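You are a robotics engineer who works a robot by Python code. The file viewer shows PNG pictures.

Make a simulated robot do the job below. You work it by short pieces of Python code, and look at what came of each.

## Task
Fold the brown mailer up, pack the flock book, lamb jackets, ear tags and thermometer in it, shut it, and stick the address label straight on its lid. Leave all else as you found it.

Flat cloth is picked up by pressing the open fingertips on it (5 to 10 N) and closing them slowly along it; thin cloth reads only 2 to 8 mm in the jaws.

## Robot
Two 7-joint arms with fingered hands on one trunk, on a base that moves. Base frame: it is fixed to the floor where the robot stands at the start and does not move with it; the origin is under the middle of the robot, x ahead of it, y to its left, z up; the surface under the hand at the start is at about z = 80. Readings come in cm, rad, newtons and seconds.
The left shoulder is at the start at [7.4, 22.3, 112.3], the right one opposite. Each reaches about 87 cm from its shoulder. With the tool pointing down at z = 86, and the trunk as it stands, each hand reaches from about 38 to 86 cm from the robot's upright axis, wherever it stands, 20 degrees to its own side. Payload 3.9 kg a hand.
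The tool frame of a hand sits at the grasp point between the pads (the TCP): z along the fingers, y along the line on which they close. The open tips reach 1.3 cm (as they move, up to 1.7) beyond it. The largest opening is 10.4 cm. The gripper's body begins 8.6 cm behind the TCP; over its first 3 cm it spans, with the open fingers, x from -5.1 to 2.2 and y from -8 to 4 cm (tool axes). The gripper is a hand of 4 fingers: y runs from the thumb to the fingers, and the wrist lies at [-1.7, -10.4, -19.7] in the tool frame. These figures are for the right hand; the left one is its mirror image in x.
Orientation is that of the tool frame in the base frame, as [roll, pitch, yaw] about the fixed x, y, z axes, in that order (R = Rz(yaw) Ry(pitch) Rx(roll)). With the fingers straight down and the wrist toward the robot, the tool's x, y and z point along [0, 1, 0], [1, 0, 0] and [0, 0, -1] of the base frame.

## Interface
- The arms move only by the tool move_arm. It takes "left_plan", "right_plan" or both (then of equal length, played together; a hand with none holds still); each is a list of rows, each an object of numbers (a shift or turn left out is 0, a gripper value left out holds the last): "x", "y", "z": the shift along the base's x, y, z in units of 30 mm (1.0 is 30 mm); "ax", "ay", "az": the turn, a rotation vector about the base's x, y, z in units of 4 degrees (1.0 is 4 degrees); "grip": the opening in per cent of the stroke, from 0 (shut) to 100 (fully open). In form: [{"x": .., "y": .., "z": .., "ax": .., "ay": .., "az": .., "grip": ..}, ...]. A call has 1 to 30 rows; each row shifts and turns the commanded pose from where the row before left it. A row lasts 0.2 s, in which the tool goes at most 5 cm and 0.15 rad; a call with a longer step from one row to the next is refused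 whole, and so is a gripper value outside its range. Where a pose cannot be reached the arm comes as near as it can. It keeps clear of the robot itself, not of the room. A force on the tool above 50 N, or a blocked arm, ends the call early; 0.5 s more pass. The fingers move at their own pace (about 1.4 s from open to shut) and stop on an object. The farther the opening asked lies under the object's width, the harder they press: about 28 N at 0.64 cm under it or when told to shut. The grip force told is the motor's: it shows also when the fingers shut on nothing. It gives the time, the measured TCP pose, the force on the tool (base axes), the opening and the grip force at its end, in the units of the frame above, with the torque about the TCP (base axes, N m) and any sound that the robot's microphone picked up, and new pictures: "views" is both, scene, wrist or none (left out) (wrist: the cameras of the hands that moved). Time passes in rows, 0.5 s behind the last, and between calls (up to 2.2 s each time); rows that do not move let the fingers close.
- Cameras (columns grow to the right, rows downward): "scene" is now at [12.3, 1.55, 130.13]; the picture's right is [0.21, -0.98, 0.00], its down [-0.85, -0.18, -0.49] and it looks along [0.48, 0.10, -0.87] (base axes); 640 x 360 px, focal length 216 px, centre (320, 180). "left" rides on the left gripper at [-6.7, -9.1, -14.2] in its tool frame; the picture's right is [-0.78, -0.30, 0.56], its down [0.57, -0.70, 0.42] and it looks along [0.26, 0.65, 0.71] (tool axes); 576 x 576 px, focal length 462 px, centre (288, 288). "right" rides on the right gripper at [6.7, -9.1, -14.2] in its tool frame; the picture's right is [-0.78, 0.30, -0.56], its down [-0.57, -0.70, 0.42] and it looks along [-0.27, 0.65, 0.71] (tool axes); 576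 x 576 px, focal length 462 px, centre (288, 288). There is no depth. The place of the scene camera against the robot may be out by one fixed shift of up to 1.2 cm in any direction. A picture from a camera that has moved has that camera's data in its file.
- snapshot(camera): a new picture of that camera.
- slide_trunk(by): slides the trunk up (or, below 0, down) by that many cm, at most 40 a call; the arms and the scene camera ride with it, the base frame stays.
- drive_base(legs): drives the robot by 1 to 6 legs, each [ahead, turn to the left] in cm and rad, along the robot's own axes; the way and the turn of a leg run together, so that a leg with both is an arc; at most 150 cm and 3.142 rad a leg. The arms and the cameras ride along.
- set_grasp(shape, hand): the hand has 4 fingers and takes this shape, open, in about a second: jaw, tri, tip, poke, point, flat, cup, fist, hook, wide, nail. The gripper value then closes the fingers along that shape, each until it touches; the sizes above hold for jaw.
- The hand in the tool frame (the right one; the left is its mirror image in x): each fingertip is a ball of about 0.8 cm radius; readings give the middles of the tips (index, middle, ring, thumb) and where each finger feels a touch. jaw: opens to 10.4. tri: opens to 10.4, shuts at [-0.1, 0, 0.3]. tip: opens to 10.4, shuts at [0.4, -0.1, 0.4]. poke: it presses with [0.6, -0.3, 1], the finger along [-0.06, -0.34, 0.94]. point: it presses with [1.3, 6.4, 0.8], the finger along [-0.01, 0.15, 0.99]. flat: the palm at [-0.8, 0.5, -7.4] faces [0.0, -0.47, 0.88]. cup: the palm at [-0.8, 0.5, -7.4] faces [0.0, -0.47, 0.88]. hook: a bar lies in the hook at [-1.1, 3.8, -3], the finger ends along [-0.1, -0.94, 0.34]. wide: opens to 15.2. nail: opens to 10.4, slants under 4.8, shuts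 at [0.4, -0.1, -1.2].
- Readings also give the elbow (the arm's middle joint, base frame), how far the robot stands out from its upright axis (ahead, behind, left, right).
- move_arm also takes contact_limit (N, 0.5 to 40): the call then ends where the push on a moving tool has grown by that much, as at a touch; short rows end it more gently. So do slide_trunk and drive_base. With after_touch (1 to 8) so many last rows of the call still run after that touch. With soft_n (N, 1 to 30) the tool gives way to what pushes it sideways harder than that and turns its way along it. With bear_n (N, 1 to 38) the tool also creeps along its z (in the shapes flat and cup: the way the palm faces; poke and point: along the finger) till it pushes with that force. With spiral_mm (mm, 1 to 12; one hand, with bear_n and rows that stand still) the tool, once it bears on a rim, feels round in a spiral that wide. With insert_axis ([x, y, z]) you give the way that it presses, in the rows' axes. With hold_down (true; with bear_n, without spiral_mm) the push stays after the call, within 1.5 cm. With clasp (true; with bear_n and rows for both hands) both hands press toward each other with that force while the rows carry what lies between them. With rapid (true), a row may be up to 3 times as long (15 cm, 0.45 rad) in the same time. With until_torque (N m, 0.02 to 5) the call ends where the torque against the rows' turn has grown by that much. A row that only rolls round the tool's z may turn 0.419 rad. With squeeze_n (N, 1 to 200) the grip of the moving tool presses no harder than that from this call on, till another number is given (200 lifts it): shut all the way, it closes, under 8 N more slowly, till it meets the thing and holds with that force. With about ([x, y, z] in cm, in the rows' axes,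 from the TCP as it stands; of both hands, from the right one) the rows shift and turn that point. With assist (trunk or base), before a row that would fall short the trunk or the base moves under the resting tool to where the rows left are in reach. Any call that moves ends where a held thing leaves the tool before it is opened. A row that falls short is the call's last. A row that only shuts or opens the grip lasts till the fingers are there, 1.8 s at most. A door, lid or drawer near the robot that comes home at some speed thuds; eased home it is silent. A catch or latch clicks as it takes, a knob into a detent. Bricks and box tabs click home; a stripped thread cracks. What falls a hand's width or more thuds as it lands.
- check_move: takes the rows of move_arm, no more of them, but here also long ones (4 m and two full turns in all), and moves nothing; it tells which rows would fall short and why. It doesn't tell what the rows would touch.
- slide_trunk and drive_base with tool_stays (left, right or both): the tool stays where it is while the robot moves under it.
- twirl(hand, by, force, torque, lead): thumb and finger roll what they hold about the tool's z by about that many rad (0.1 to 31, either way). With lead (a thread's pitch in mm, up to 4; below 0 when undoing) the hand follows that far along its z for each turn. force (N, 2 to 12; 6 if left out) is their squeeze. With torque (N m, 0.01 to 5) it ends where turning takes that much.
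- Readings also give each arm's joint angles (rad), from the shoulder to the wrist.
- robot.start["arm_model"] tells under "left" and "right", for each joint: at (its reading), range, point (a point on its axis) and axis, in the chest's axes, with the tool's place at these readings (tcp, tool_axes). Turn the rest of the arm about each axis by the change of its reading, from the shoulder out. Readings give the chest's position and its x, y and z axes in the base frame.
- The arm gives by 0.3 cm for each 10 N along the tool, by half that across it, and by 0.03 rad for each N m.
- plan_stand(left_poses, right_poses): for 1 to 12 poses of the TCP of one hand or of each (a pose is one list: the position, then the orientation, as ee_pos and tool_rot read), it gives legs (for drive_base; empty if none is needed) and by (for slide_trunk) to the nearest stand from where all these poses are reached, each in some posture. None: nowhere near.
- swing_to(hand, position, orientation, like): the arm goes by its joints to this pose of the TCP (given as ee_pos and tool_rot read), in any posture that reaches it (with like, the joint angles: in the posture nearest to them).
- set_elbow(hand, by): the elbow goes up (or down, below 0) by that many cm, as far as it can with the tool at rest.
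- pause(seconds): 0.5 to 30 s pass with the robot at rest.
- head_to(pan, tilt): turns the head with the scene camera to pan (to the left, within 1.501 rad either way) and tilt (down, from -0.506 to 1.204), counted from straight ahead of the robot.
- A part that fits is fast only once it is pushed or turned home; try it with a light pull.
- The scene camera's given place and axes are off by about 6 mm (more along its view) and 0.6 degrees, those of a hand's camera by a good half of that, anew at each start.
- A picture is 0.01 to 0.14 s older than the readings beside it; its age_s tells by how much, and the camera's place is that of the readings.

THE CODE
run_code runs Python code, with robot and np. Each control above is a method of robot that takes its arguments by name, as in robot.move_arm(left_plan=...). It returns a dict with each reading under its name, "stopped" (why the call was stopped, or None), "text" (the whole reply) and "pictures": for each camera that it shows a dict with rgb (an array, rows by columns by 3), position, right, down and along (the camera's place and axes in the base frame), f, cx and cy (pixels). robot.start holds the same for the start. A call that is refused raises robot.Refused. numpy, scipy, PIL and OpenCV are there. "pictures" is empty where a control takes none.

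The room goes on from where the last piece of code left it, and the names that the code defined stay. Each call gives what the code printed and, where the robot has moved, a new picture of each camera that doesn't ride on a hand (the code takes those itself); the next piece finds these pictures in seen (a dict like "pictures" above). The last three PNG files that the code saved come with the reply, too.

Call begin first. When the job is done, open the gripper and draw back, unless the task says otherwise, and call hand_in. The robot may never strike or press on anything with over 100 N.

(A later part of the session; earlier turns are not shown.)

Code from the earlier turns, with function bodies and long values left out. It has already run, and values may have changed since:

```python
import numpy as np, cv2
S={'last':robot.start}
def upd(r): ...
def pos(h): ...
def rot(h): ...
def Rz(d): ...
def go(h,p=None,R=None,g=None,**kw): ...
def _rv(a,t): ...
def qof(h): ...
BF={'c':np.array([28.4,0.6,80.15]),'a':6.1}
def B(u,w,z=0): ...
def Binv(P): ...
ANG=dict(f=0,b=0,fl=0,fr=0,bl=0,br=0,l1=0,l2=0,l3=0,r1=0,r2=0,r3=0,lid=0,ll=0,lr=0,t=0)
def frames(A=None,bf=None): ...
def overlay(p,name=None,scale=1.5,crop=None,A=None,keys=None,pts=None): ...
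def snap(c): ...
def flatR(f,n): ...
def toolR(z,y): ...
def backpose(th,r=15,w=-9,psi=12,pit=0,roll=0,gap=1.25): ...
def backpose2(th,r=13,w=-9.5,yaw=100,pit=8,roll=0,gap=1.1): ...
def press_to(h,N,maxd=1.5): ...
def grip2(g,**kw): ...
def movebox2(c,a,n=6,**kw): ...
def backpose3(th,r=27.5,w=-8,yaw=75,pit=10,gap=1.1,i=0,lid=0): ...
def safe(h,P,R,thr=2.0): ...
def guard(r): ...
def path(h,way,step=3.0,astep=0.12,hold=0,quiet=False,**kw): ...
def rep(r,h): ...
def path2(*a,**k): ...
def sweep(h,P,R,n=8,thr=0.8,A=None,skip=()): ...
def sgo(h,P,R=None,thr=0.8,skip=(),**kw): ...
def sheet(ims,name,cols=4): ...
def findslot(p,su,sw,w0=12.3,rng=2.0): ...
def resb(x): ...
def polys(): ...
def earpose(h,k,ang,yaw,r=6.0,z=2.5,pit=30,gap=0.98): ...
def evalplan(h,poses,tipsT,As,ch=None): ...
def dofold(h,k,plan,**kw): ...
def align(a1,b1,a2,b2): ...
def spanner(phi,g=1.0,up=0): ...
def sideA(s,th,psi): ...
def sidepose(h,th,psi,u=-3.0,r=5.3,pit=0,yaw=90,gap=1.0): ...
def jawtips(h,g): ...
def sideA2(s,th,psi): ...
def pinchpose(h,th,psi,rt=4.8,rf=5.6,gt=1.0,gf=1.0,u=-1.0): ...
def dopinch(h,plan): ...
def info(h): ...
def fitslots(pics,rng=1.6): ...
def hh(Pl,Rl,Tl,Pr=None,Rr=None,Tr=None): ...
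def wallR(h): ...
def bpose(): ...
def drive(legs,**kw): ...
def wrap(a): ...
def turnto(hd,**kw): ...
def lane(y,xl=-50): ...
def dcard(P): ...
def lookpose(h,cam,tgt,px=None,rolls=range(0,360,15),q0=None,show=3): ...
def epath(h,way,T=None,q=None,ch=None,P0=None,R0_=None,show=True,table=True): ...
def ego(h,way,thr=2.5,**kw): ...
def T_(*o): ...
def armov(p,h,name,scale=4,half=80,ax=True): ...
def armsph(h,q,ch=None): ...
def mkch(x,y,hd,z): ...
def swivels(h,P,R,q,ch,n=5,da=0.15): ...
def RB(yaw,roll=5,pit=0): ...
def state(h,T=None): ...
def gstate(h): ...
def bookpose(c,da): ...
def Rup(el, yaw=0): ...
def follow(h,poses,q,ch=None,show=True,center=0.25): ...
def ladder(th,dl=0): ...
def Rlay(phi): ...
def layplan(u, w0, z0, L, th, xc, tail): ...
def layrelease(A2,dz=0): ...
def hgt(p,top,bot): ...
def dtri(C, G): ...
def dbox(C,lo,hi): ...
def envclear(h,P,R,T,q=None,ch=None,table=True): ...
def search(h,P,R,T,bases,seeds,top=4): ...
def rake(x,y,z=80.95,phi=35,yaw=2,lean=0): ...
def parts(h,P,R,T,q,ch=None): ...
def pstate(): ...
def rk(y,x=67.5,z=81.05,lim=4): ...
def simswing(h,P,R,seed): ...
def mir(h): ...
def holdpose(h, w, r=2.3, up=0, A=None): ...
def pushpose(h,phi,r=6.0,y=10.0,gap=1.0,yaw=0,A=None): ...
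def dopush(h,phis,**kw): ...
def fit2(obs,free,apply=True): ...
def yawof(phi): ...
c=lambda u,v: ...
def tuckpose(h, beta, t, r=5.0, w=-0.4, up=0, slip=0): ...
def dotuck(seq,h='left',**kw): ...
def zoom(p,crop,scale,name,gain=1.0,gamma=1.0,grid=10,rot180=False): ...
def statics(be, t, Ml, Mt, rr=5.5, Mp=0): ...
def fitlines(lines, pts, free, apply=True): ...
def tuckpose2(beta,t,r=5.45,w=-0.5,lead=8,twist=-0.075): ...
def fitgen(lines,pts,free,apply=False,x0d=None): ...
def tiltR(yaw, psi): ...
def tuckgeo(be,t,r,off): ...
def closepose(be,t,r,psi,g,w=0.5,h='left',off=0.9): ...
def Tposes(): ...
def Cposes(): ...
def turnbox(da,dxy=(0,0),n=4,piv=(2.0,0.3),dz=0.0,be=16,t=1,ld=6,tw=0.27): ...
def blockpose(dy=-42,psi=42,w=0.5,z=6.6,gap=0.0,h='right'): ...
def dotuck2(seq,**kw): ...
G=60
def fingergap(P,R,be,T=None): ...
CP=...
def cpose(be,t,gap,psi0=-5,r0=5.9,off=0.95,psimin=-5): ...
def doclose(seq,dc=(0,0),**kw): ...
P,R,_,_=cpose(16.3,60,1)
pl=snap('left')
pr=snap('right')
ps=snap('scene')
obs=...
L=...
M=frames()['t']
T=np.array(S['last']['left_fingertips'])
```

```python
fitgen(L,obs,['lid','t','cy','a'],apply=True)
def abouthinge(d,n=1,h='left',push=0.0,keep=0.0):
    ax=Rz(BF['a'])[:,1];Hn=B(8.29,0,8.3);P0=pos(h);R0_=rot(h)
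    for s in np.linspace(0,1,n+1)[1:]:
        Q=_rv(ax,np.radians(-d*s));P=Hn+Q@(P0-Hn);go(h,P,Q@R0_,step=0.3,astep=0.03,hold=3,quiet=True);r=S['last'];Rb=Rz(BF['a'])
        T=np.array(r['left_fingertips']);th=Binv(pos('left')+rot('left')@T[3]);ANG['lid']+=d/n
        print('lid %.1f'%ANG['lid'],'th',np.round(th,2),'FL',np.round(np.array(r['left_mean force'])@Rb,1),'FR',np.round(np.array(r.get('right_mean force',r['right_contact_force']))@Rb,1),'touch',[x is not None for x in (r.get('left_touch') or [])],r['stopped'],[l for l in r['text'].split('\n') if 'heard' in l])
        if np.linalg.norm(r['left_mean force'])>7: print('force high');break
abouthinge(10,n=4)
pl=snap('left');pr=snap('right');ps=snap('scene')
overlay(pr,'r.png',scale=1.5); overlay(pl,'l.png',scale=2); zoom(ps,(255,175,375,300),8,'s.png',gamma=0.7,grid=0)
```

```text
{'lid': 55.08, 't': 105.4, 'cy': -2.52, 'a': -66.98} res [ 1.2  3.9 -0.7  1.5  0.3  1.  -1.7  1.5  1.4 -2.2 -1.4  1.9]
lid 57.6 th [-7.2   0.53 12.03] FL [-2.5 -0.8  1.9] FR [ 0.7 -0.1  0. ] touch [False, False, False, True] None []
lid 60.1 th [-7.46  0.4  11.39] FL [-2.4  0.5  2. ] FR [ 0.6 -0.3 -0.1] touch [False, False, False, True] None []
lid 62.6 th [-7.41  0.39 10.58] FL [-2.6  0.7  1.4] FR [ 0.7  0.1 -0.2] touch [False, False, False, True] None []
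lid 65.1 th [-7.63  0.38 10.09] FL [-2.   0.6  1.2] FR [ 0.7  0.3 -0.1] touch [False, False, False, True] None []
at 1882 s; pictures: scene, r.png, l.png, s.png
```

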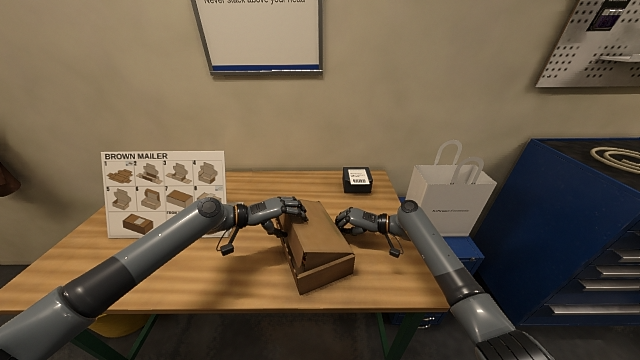

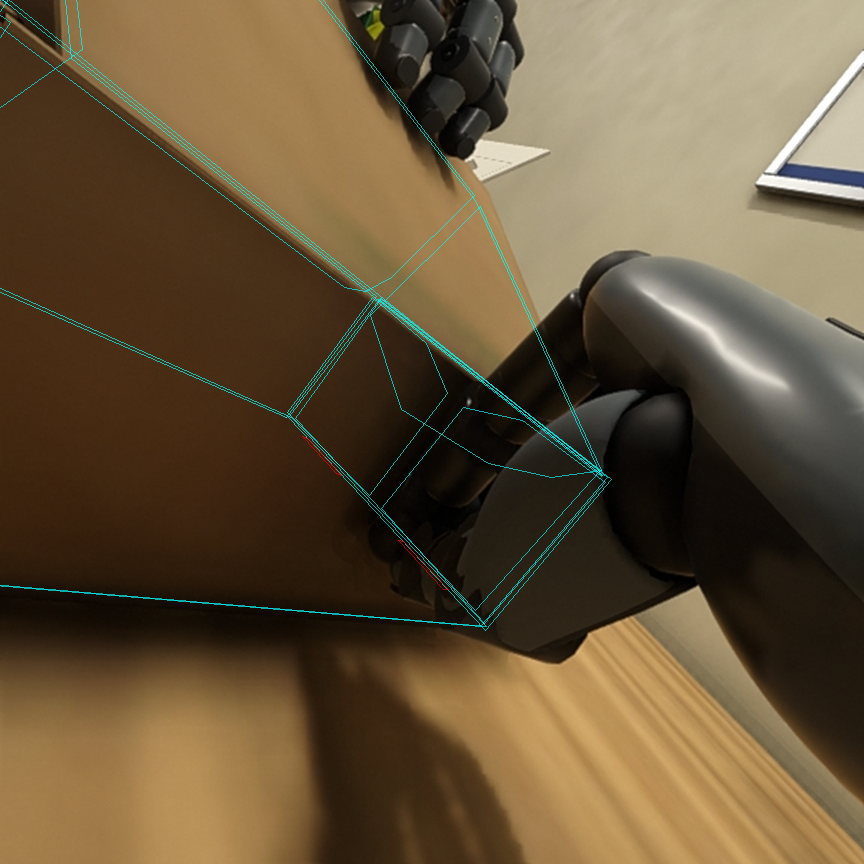

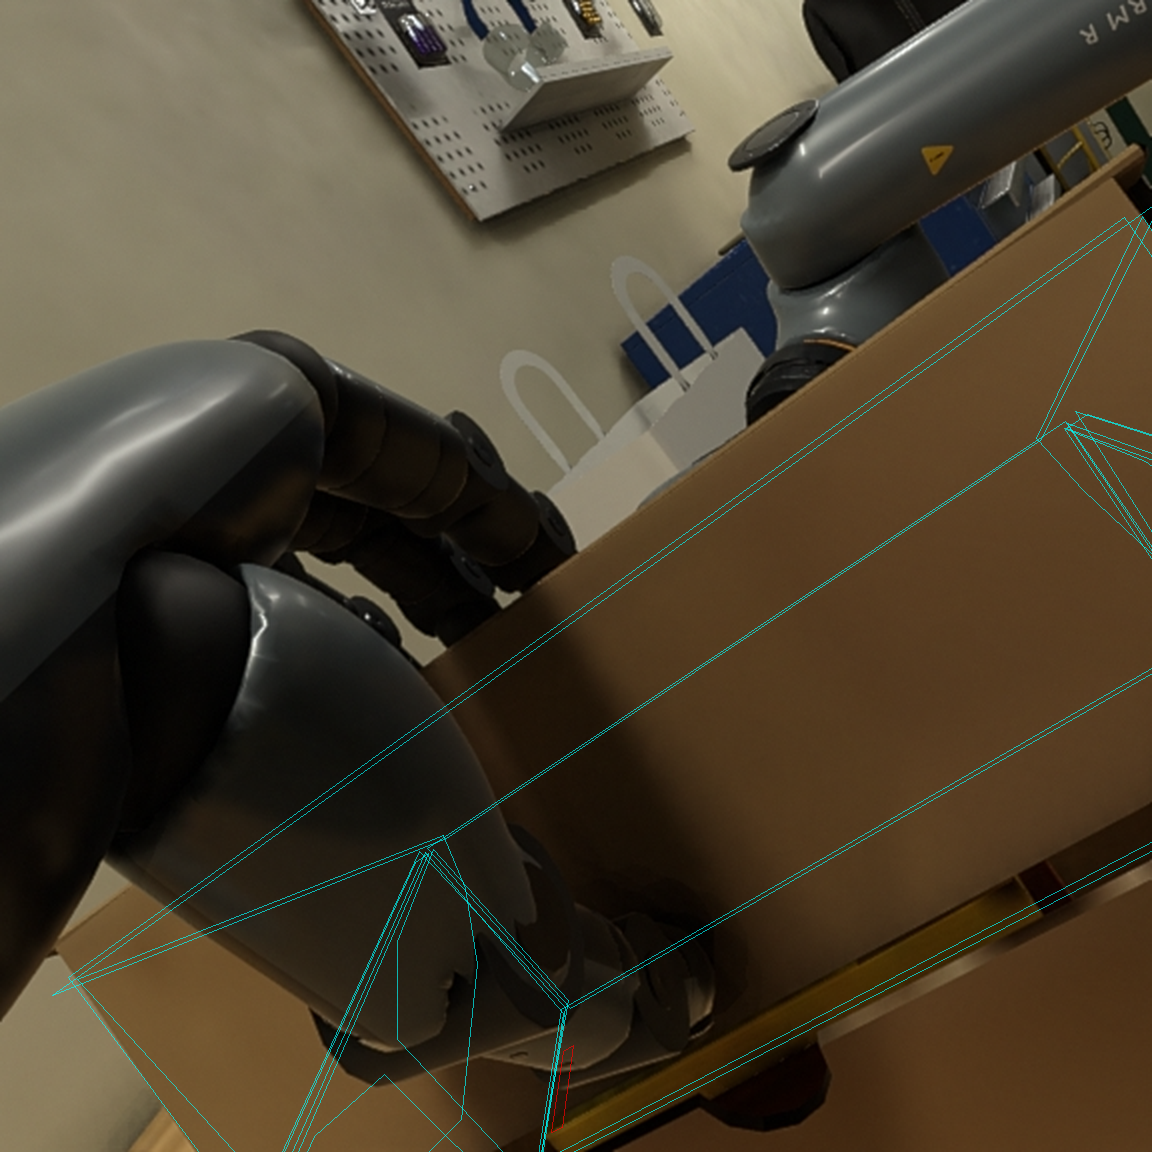

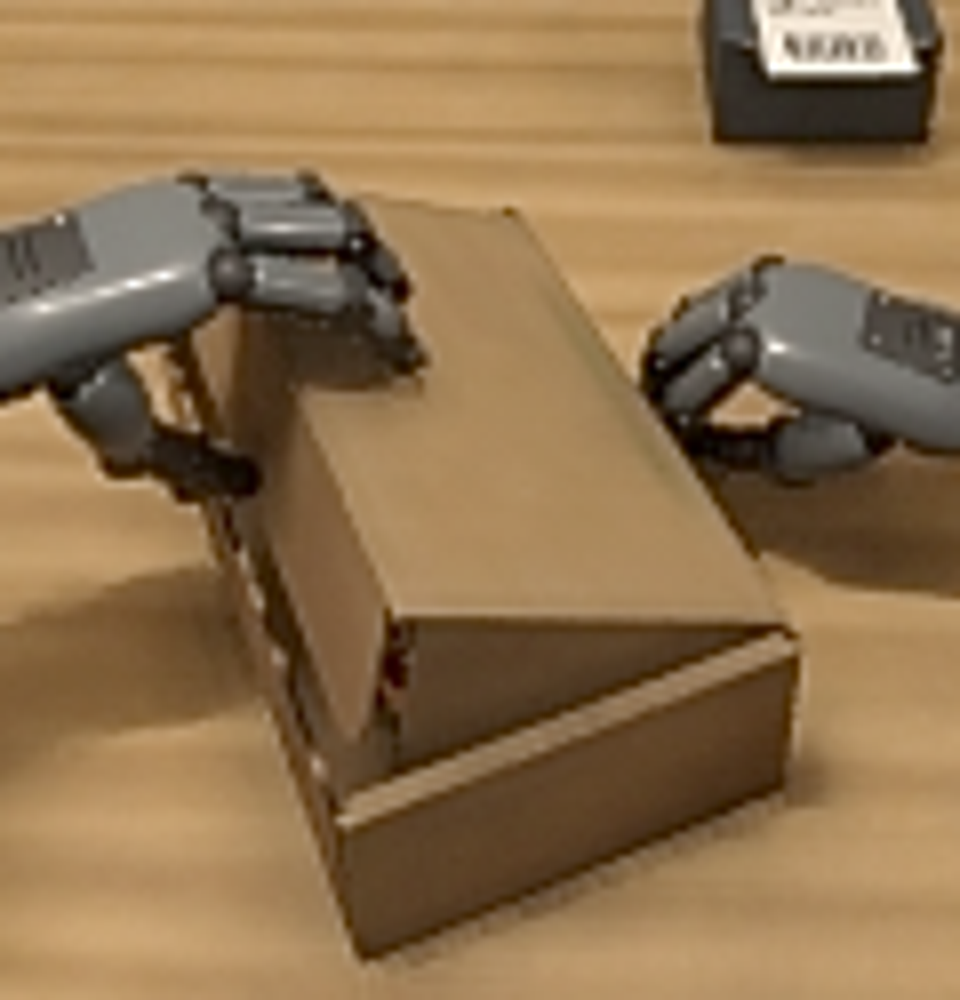

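```python
obs=[(pr,321,121,'lid',(15.85,11.6,-0.15)),(ps,255+388/8-0.5,175+610/8-0.5,'lid',(15.85,-11.7,-0.1)),(pl,571,76,'lid',(15.85,-11.7,-0.1))]
L=[(pl,[(273,565),(575,401)],'t',(7.7,-5,-0.15),(7.7,5,-0.15)),(pl,[(250,304),(560,74)],'lid',(15.85,-5,-0.15),(15.85,5,-0.15)),(pl,[(416,522),(575,441)],'f',(8.3,-5,-0.15),(8.3,5,-0.15))]
fitgen(L,obs,['lid','t','cy'],apply=True)
print(tuckgeo(ANG['lid']-1,ANG['t'],7.7,0.15))
M=frames()['t'];T=np.array(S['last']['left_fingertips']);print((pos('left')+rot('left')@T[3]-M[:3,3])@M[:3,:3],fingergap(pos('left'),rot('left'),ANG['lid']-1,T),Binv(pos('left')+rot('left')@T[3]),Binv(pos('left')+rot('left')@T[1]),np.degrees(np.arccos(-rot('left')[2,2])))
overlay(pl,'l.png',scale=2)
```

```text
{'lid': 62.8, 't': 109.18, 'cy': -2.28} res [ 4.3  5.2 -0.8  1.2 -9.7  3.  -1.1  0.9  2.5  3.  -0.3  0. ]
[-7.03  8.21]
[ 5.9   0.28 -0.82] (np.float64(0.3334537689742336), np.float64(4.549015602215238)) [-7.41  0.28 10.09] [-1.06  1.32 14.77] 37.73457946901658
at 1882 s; pictures: l.png
```

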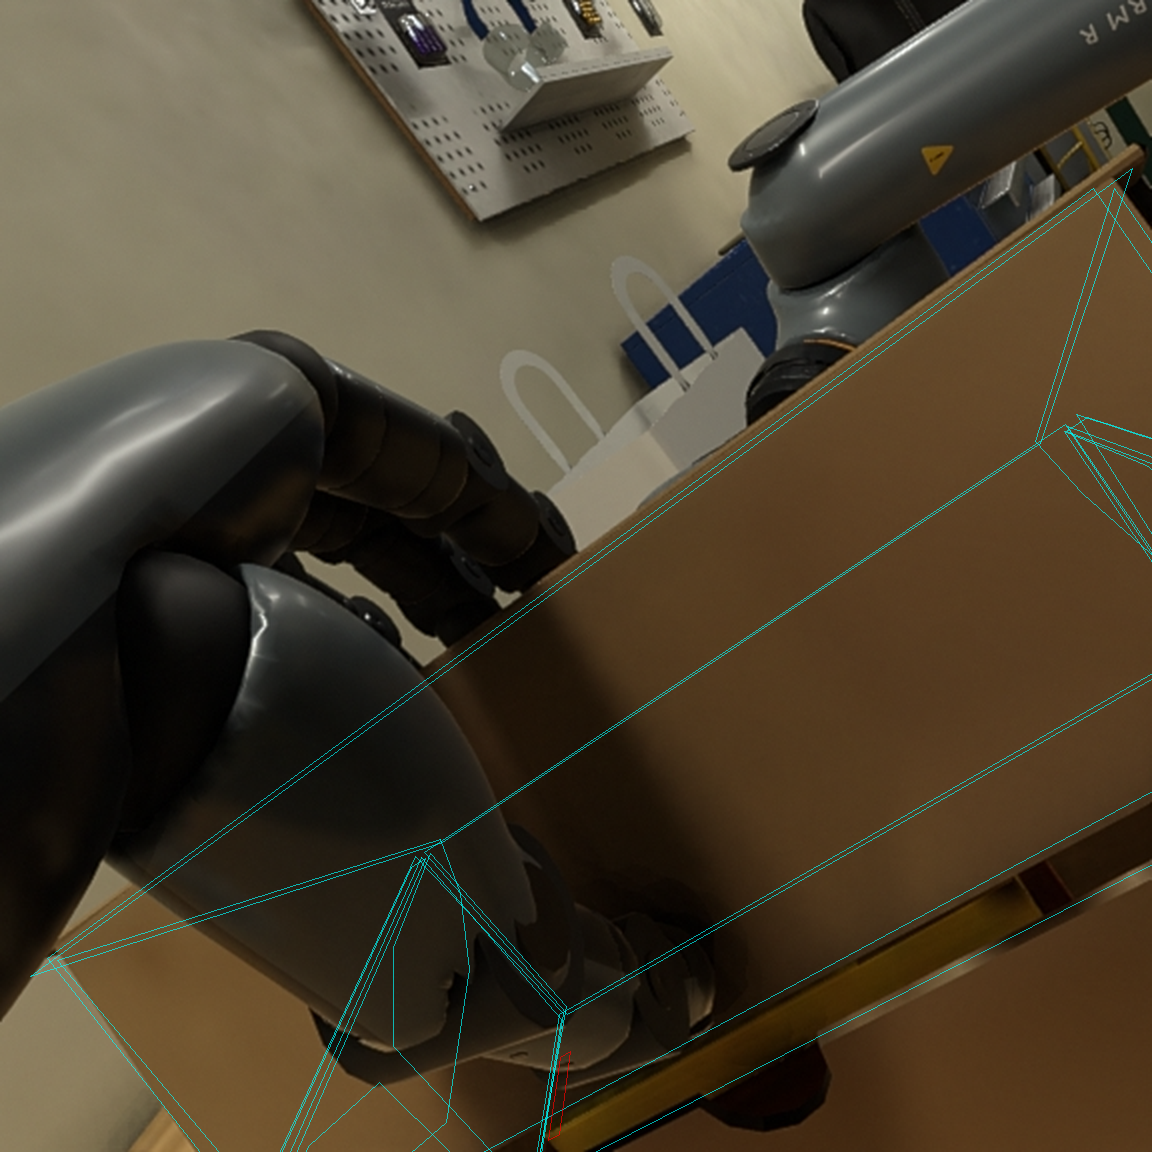

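```python
def thpose(u,z,psi,w=0.3,g=60):
    R=tiltR(BF['a'],psi);return B(u,w,z)-R@jawtips('left',g)[3],R
def rpt(tag=''):
    r=S['last'];Rb=Rz(BF['a']);T=np.array(r['left_fingertips']);W=[Binv(pos('left')+rot('left')@t_) for t_ in T]
    c=W[1][[0,2]]-[8.29,8.3];be=np.degrees(np.arctan2(-c[0],c[1])+np.arcsin(0.85/np.linalg.norm(c)))
    print(tag,'th',np.round(W[3],2),'mid',np.round(W[1],2),'beta %.1f'%be,'FL',np.round(np.array(r.get('left_mean force',r['left_contact_force']))@Rb,1),'FR',np.round(np.array(r.get('right_mean force',r['right_contact_force']))@Rb,1),'touch',[x is not None for x in (r.get('left_touch') or [])],r['stopped'],[l for l in r['text'].split('\n') if 'heard' in l]);return be
for u,z,psi in [(-7.6,9.8,34),(-7.8,9.6,30),(-8.0,9.6,25),(-8.4,9.8,20),(-8.9,10.0,14)]:
    go('left',*thpose(u,z,psi),step=0.3,astep=0.03,hold=3,quiet=True);be=rpt((u,z,psi))
    if np.linalg.norm(S['last']['left_mean force'])>8: print('high');break
ANG.update(lid=be+1,t=101)
pl=snap('left');pr=snap('right');ps=snap('scene')
overlay(pr,'r.png',scale=1.5); zoom(pl,(0,0,576,576),2,'l.png',gamma=0.7,grid=0); zoom(ps,(255,175,375,300),8,'s.png',gamma=0.7,grid=0)
```

```text
(-7.6, 9.8, 34) th [-7.63  0.16  9.44] mid [-0.87  1.28 13.91] beta 63.0 FL [-1.5 -0.2  1.1] FR [ 0.5 -0.  -0. ] touch [True, True, False, True] None []
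(-7.8, 9.6, 30) th [-7.6   0.35  9.43] mid [-0.73  1.41 13.26] beta 66.0 FL [-1.9 -0.2  2.4] FR [ 0.6  0.3 -0.1] touch [True, True, False, True] None []
(-8.0, 9.6, 25) th [-7.89  0.29  9.62] mid [-0.79  1.46 12.71] beta 68.9 FL [-1.   0.3  2.1] FR [ 0.2 -0.3 -0.1] touch [True, True, False, True] None []
(-8.4, 9.8, 20) th [-8.36  0.21  9.76] mid [-0.83  1.43 12.4 ] beta 70.7 FL [0.5 0.3 2.1] FR [-0.2  0.2 -0.2] touch [True, True, False, False] None []
(-8.9, 10.0, 14) th [-9.02  0.2   9.71] mid [-1.32  1.35 11.59] beta 75.9 FL [ 1.3 -0.4  1.8] FR [ 0.  -0.1 -0.1] touch [False, True, False, False] None []
at 1889 s; pictures: scene, r.png, l.png, s.png
```

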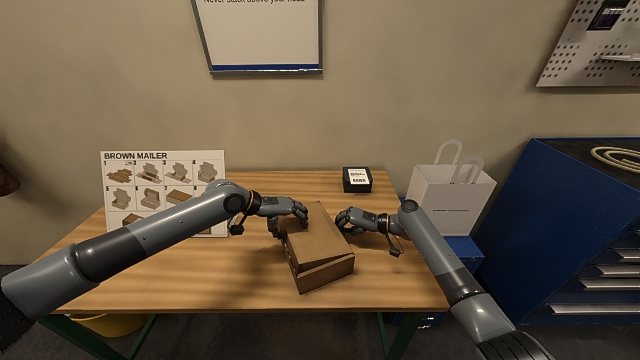

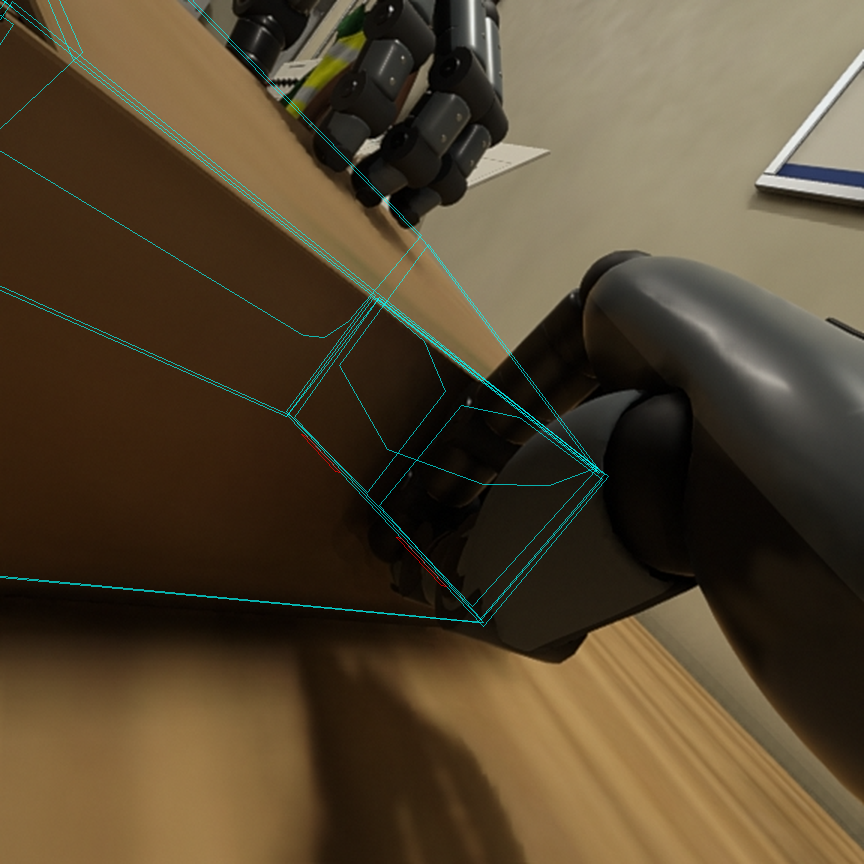

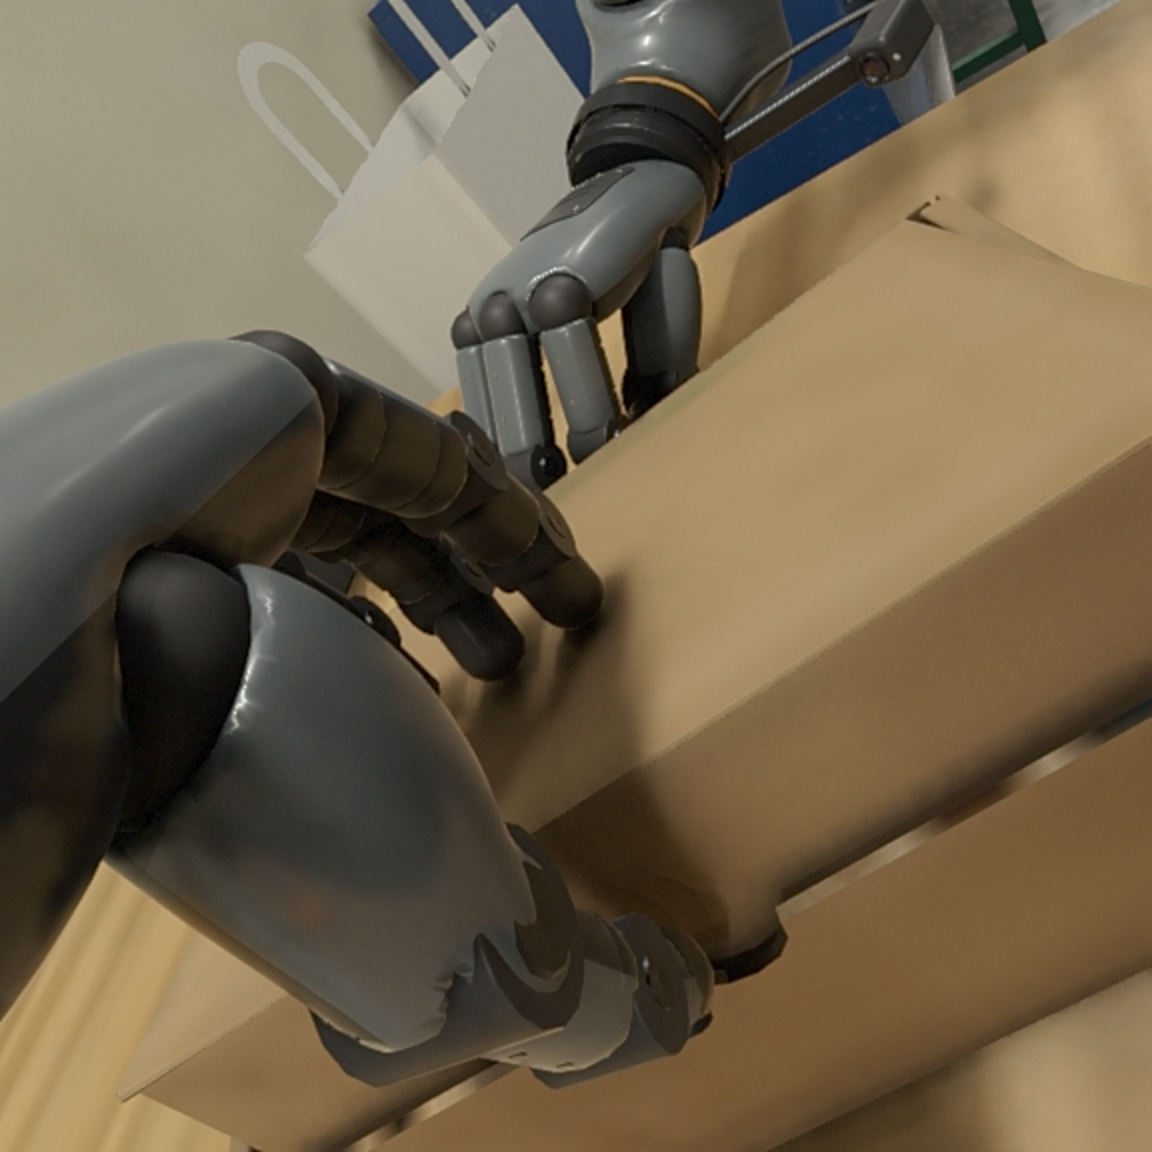

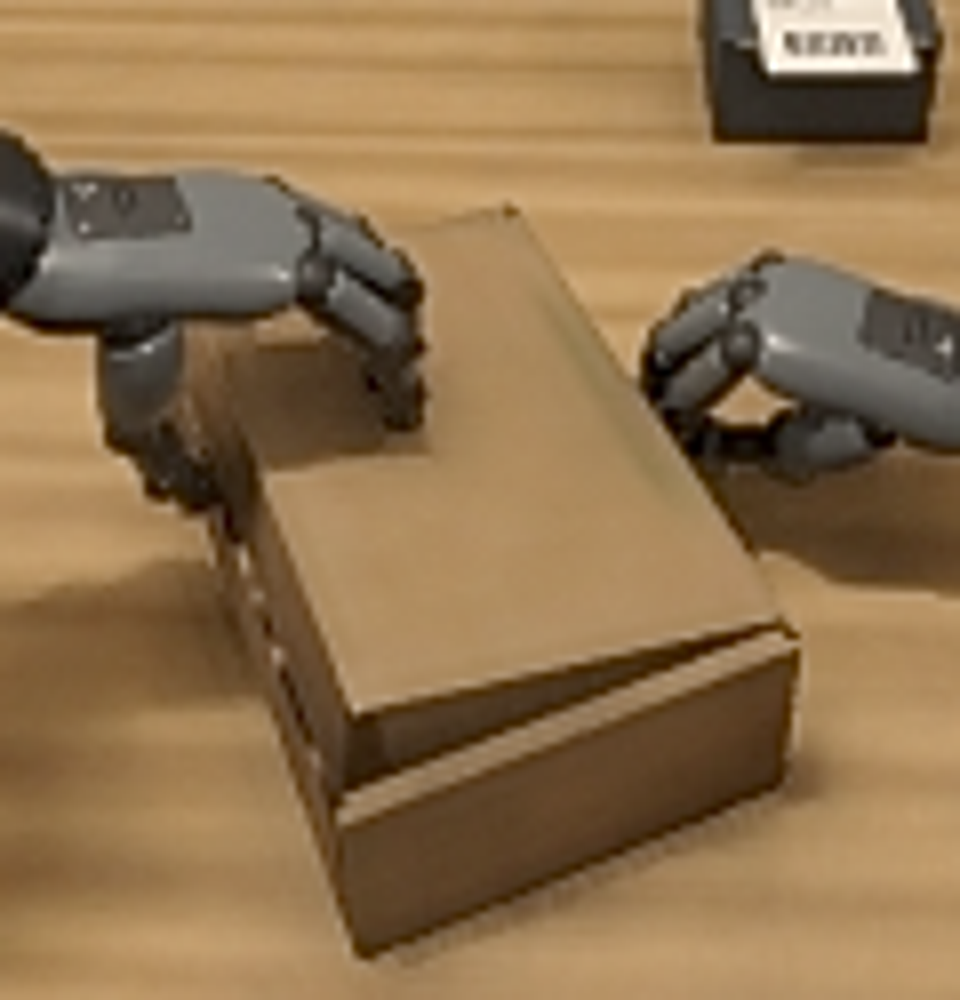

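```python
def midpose(be,psi,rad=10.2,w=1.35,g=60):
    R=tiltR(BF['a'],psi);a=np.radians(be-4.8)
    return B(8.29-rad*np.sin(a),w,8.3+rad*np.cos(a))-R@jawtips('left',g)[1],R
for be,psi in [(79,9),(82,5),(85,1),(87.5,-2),(89.5,-4),(91,-5),(92.5,-6),(94,-7)]:
    go('left',*midpose(be,psi),step=0.3,astep=0.03,hold=3,quiet=True);b=rpt((be,psi))
    if S['last']['left_mean force'][2]>7: print('bottom');break
ANG.update(lid=b+1,t=90)
pl=snap('left');pr=snap('right');ps=snap('scene')
overlay(pr,'r.png',scale=1.5); zoom(pl,(0,0,576,576),2,'l.png',gamma=0.7,grid=0); zoom(ps,(255,175,375,300),8,'s.png',gamma=0.7,grid=0)
```

```text
(79, 9) th [-9.31  0.32 10.14] mid [-1.54  1.46 11.15] beta 78.6 FL [0.2 0.2 1.6] FR [0.1 0.2 0.3] touch [False, True, False, False] None []
(82, 5) th [-9.62 -0.02  9.97] mid [-1.59  1.11 10.52] beta 82.1 FL [0.1 0.5 1.1] FR [-0.3  0.1  0. ] touch [False, True, False, False] None []
(85, 1) th [-9.51  0.27  9.84] mid [-1.64  1.43  9.9 ] beta 85.7 FL [ 0.4 -0.3  1.3] FR [-0.2  0.3  0.3] touch [False, True, False, False] None []
(87.5, -2) th [-9.93  0.31  9.89] mid [-2.14  1.46  9.66] beta 87.2 FL [0.3 0.1 0. ] FR [ 0.1 -0.3  0.2] touch [] None []
(89.5, -4) th [-9.77  0.11 10.05] mid [-2.01  1.28  9.53] beta 87.9 FL [0.  0.7 1.2] FR [-0.1 -0.1  0. ] touch [True, False, False, False] None []
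(91, -5) th [-9.78  0.26  9.85] mid [-1.94  1.39  9.15] beta 90.0 FL [-0.2 -0.2  2.4] FR [-0.2  0.1 -0.1] touch [True, True, False, False] None []
(92.5, -6) th [-9.77  0.26  9.86] mid [-1.94  1.4   9.13] beta 90.1 FL [-0.7  0.2  7.2] FR [0.  0.1 0.1] touch [True, True, False, False] None []
bottom
at 1897 s; pictures: scene, r.png, l.png, s.png
```

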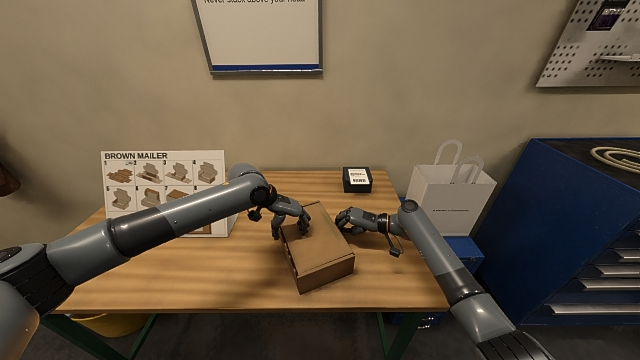

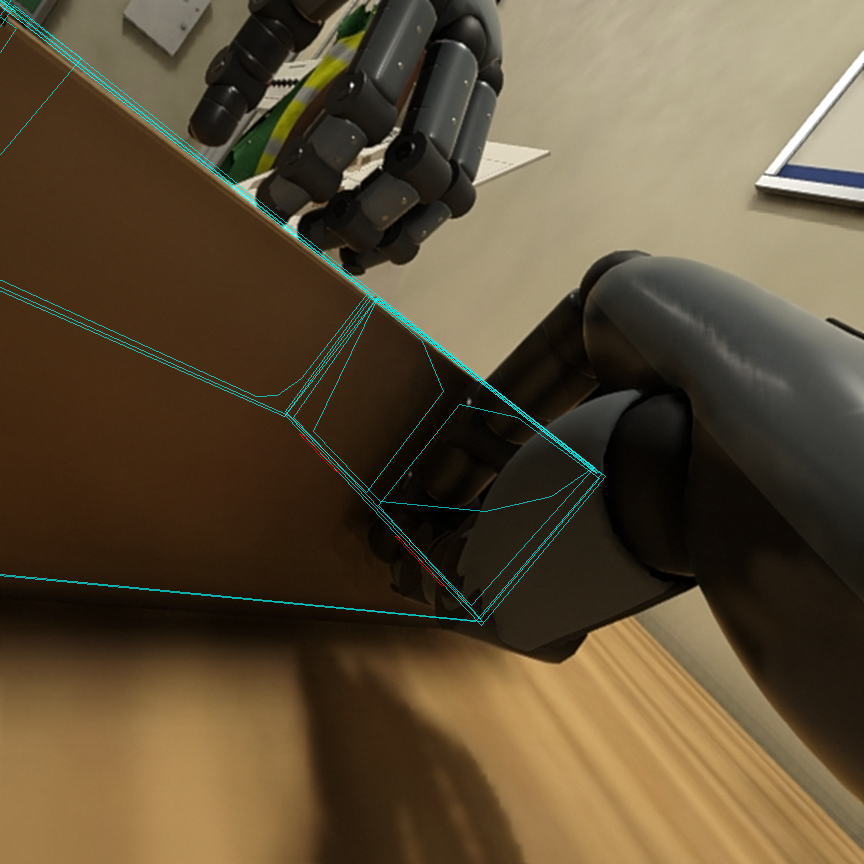

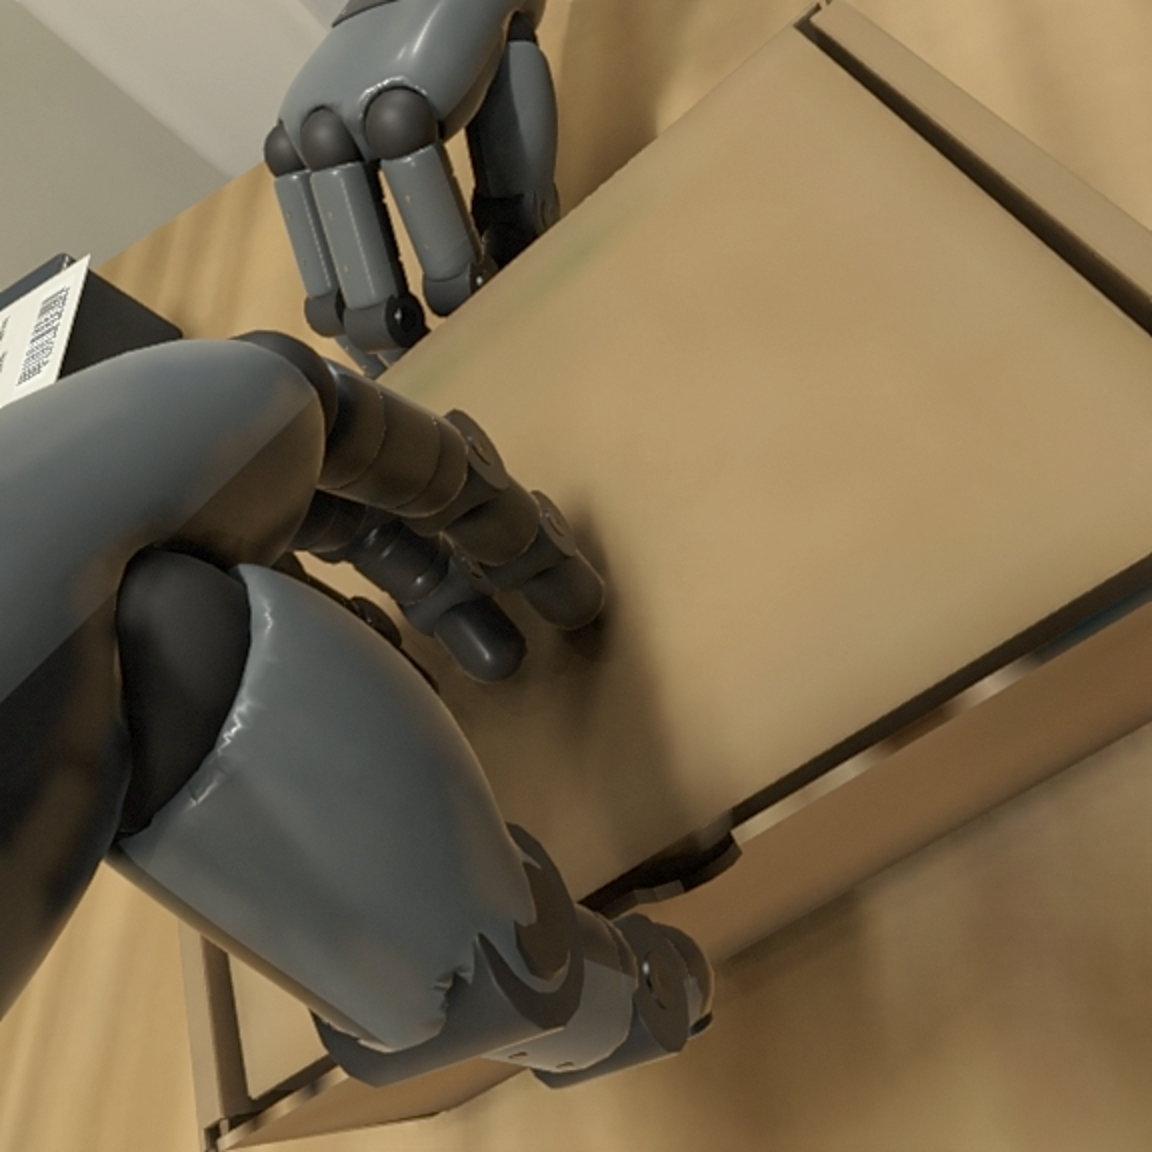

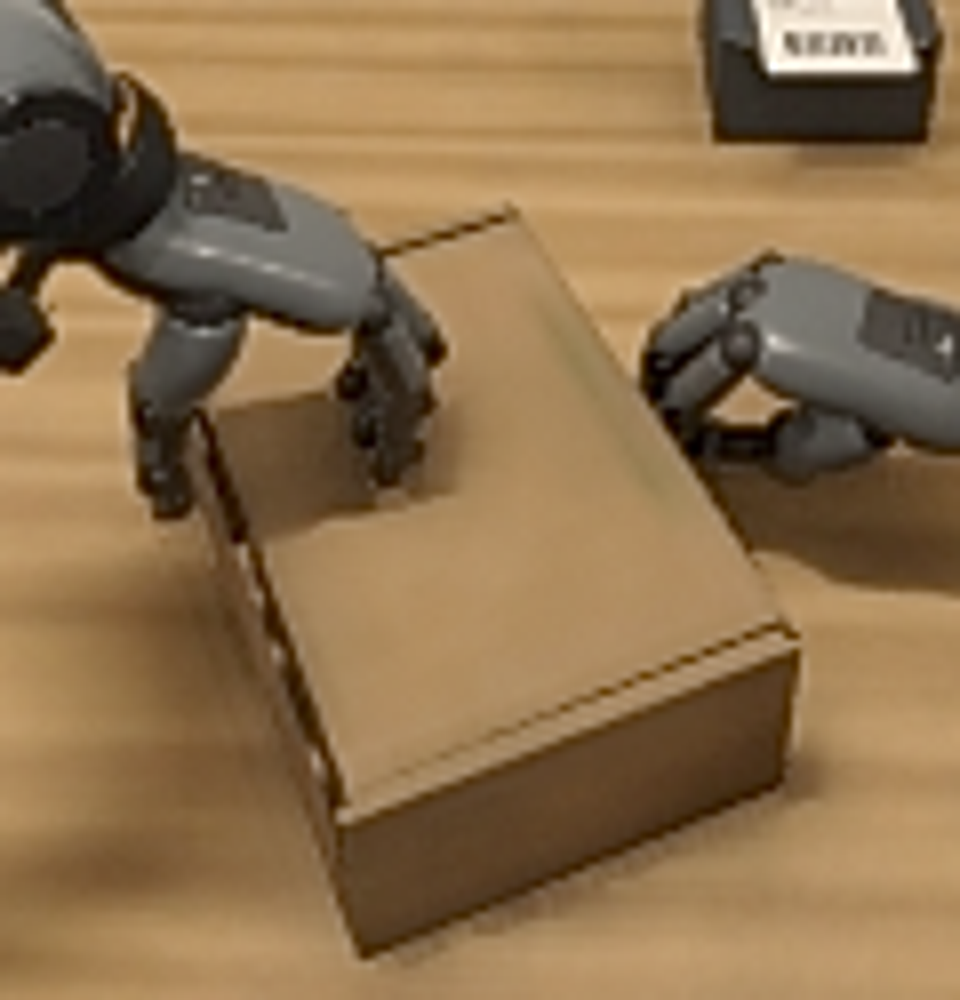

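```python
go('left',pos('left')+[0,0,1.2],step=0.2,hold=5,quiet=True);rpt('up')
go('left',pos('left')+[0,0,4],step=1,hold=2,quiet=True);rpt('up')
go('right',pos('right')+Rz(BF['a'])@np.array([3,0,0.5]),step=1,hold=2,quiet=True)
pr0=snap('right');ps0=snap('scene');pl0=snap('left')
r=robot.pause(seconds=15);upd(r)
pr=snap('right');ps=snap('scene');pl=snap('left')
zoom(pl0,(0,0,576,576),1.8,'r.png',gamma=0.7,grid=0); zoom(pl,(0,0,576,576),1.8,'l.png',gamma=0.7,grid=0); zoom(ps,(255,175,375,300),8,'s.png',gamma=0.7,grid=0)
```

```text
up th [-9.74  0.27 10.5 ] mid [-1.92  1.39  9.69] beta 87.0 FL [ 0.1 -0.1 -0.1] FR [0.2 0.  0. ] touch [] None []
up th [-9.83  0.24 14.58] mid [-2.01  1.37 13.77] beta 66.2 FL [ 0.2 -0.1  0. ] FR [ 0.4  0.3 -0.3] touch [] None []
at 1917 s; pictures: scene, r.png, l.png, s.png
```

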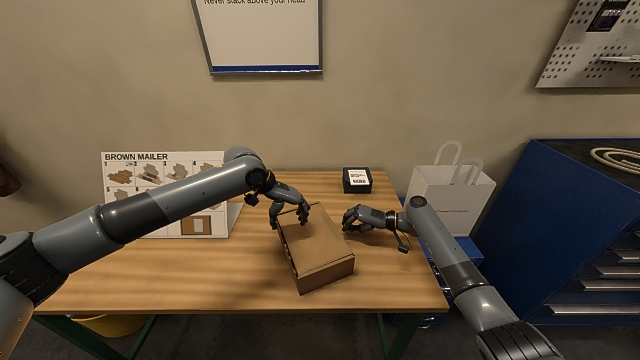

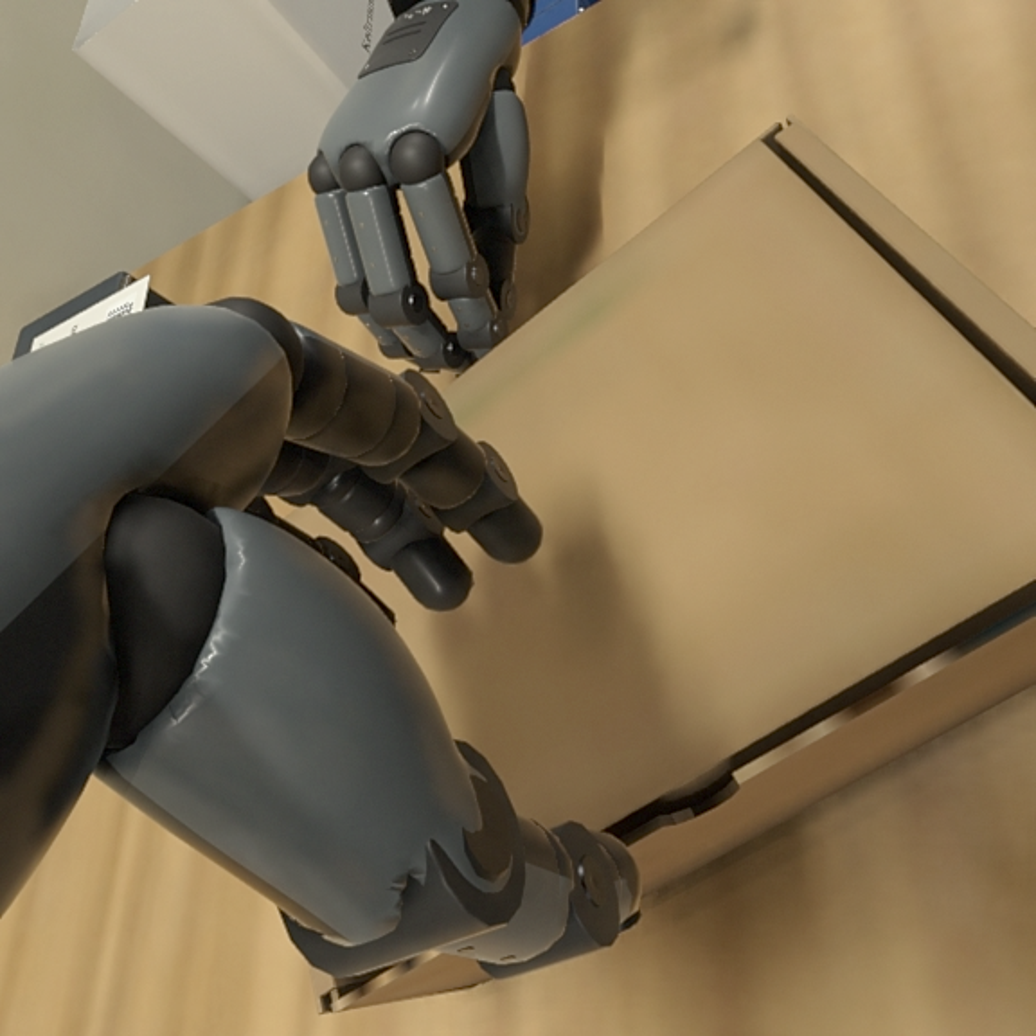

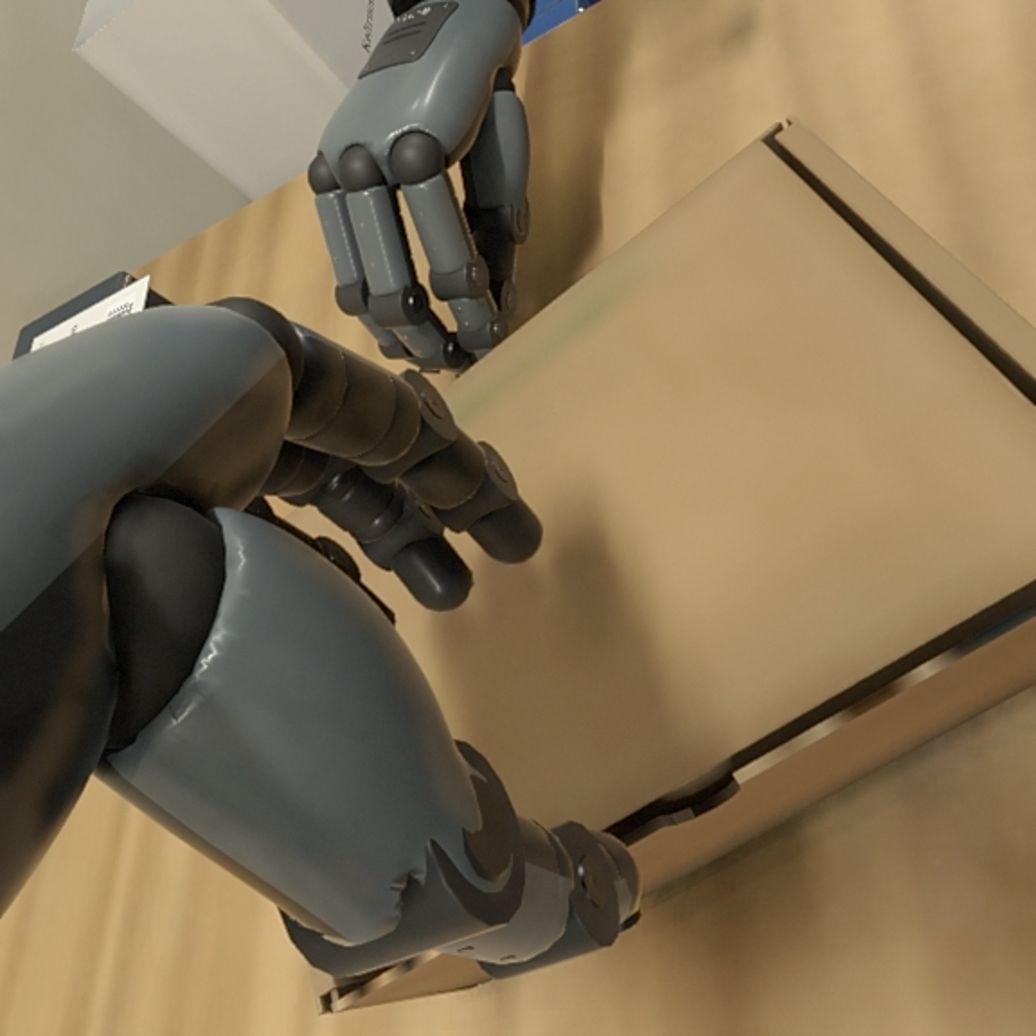

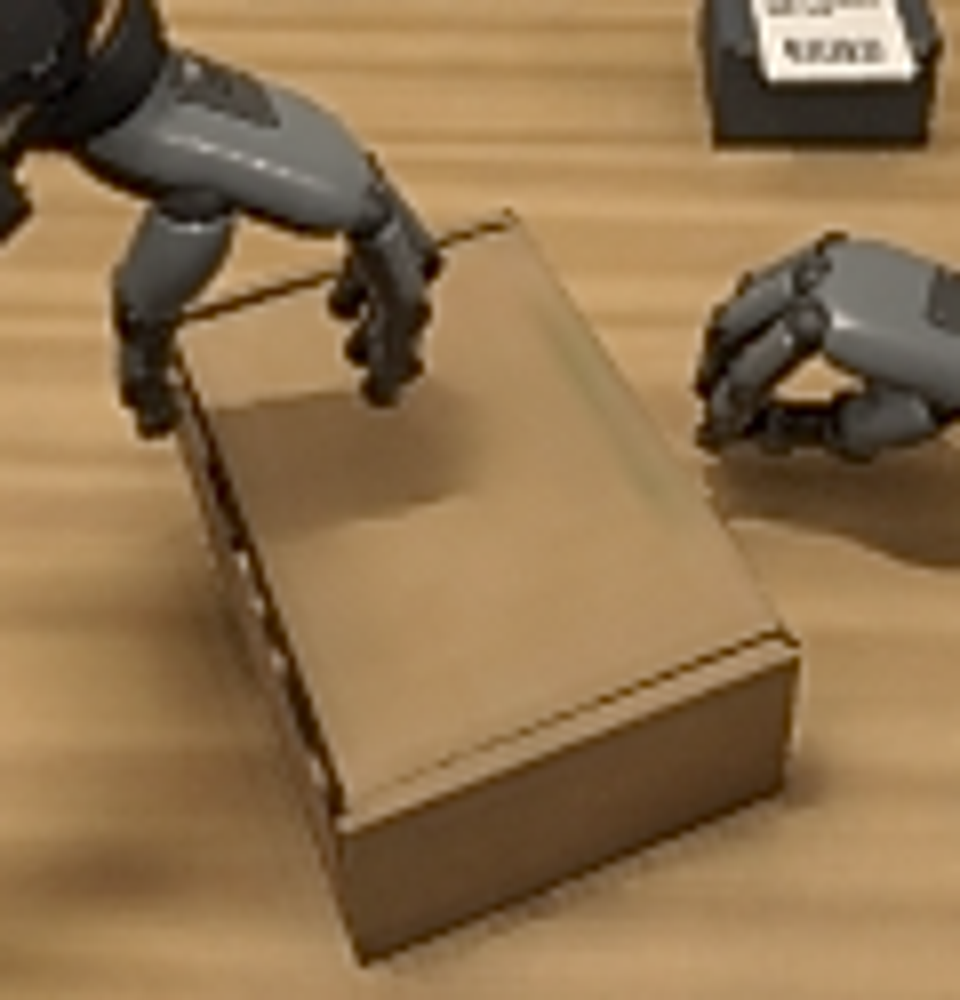

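```python
ANG.update(lid=91,t=90)
go('left',pos('left')+[-3,6,10],step=2,quiet=True)
go('right',pos('right')+[0,-3,12],step=2,quiet=True,g=100)
res=lookpose('right',np.array([46,-26,101.]),[67,-22.5,86],px=(150,330))
print(qof('right'))
```

```text
1.77 [ 61.54 -19.59  94.16] [-117.69   40.34 -127.82] [ 1.28  0.32 -1.02  0.57  1.02 -0.68 -1.75] {'card': (38.1, 'ringP'), 'wall': (20.1, 'ringT'), 'table': (8.5, 'idxT')}
1.76 [ 60.77 -18.84  93.26] [-107.99   30.94 -113.46] [ 1.22  0.36 -1.05  0.7   0.89 -0.71 -1.84] {'card': (37.5, 'cap'), 'wall': (21.7, 'thT'), 'table': (6.9, 'idxT')}
1.71 [ 60.83 -28.99  90.97] [153.55 -14.02  95.52] [ 1.02  0.39 -0.39  0.6   0.83 -0.42  0.09] {'card': (50.4, 'cam'), 'wall': (16.6, 'midT'), 'table': (7.3, 'thT')}
[ 0.58  0.54 -0.09  1.41  1.77 -1.18 -1.07]
at 1921 s; pictures: scene
```

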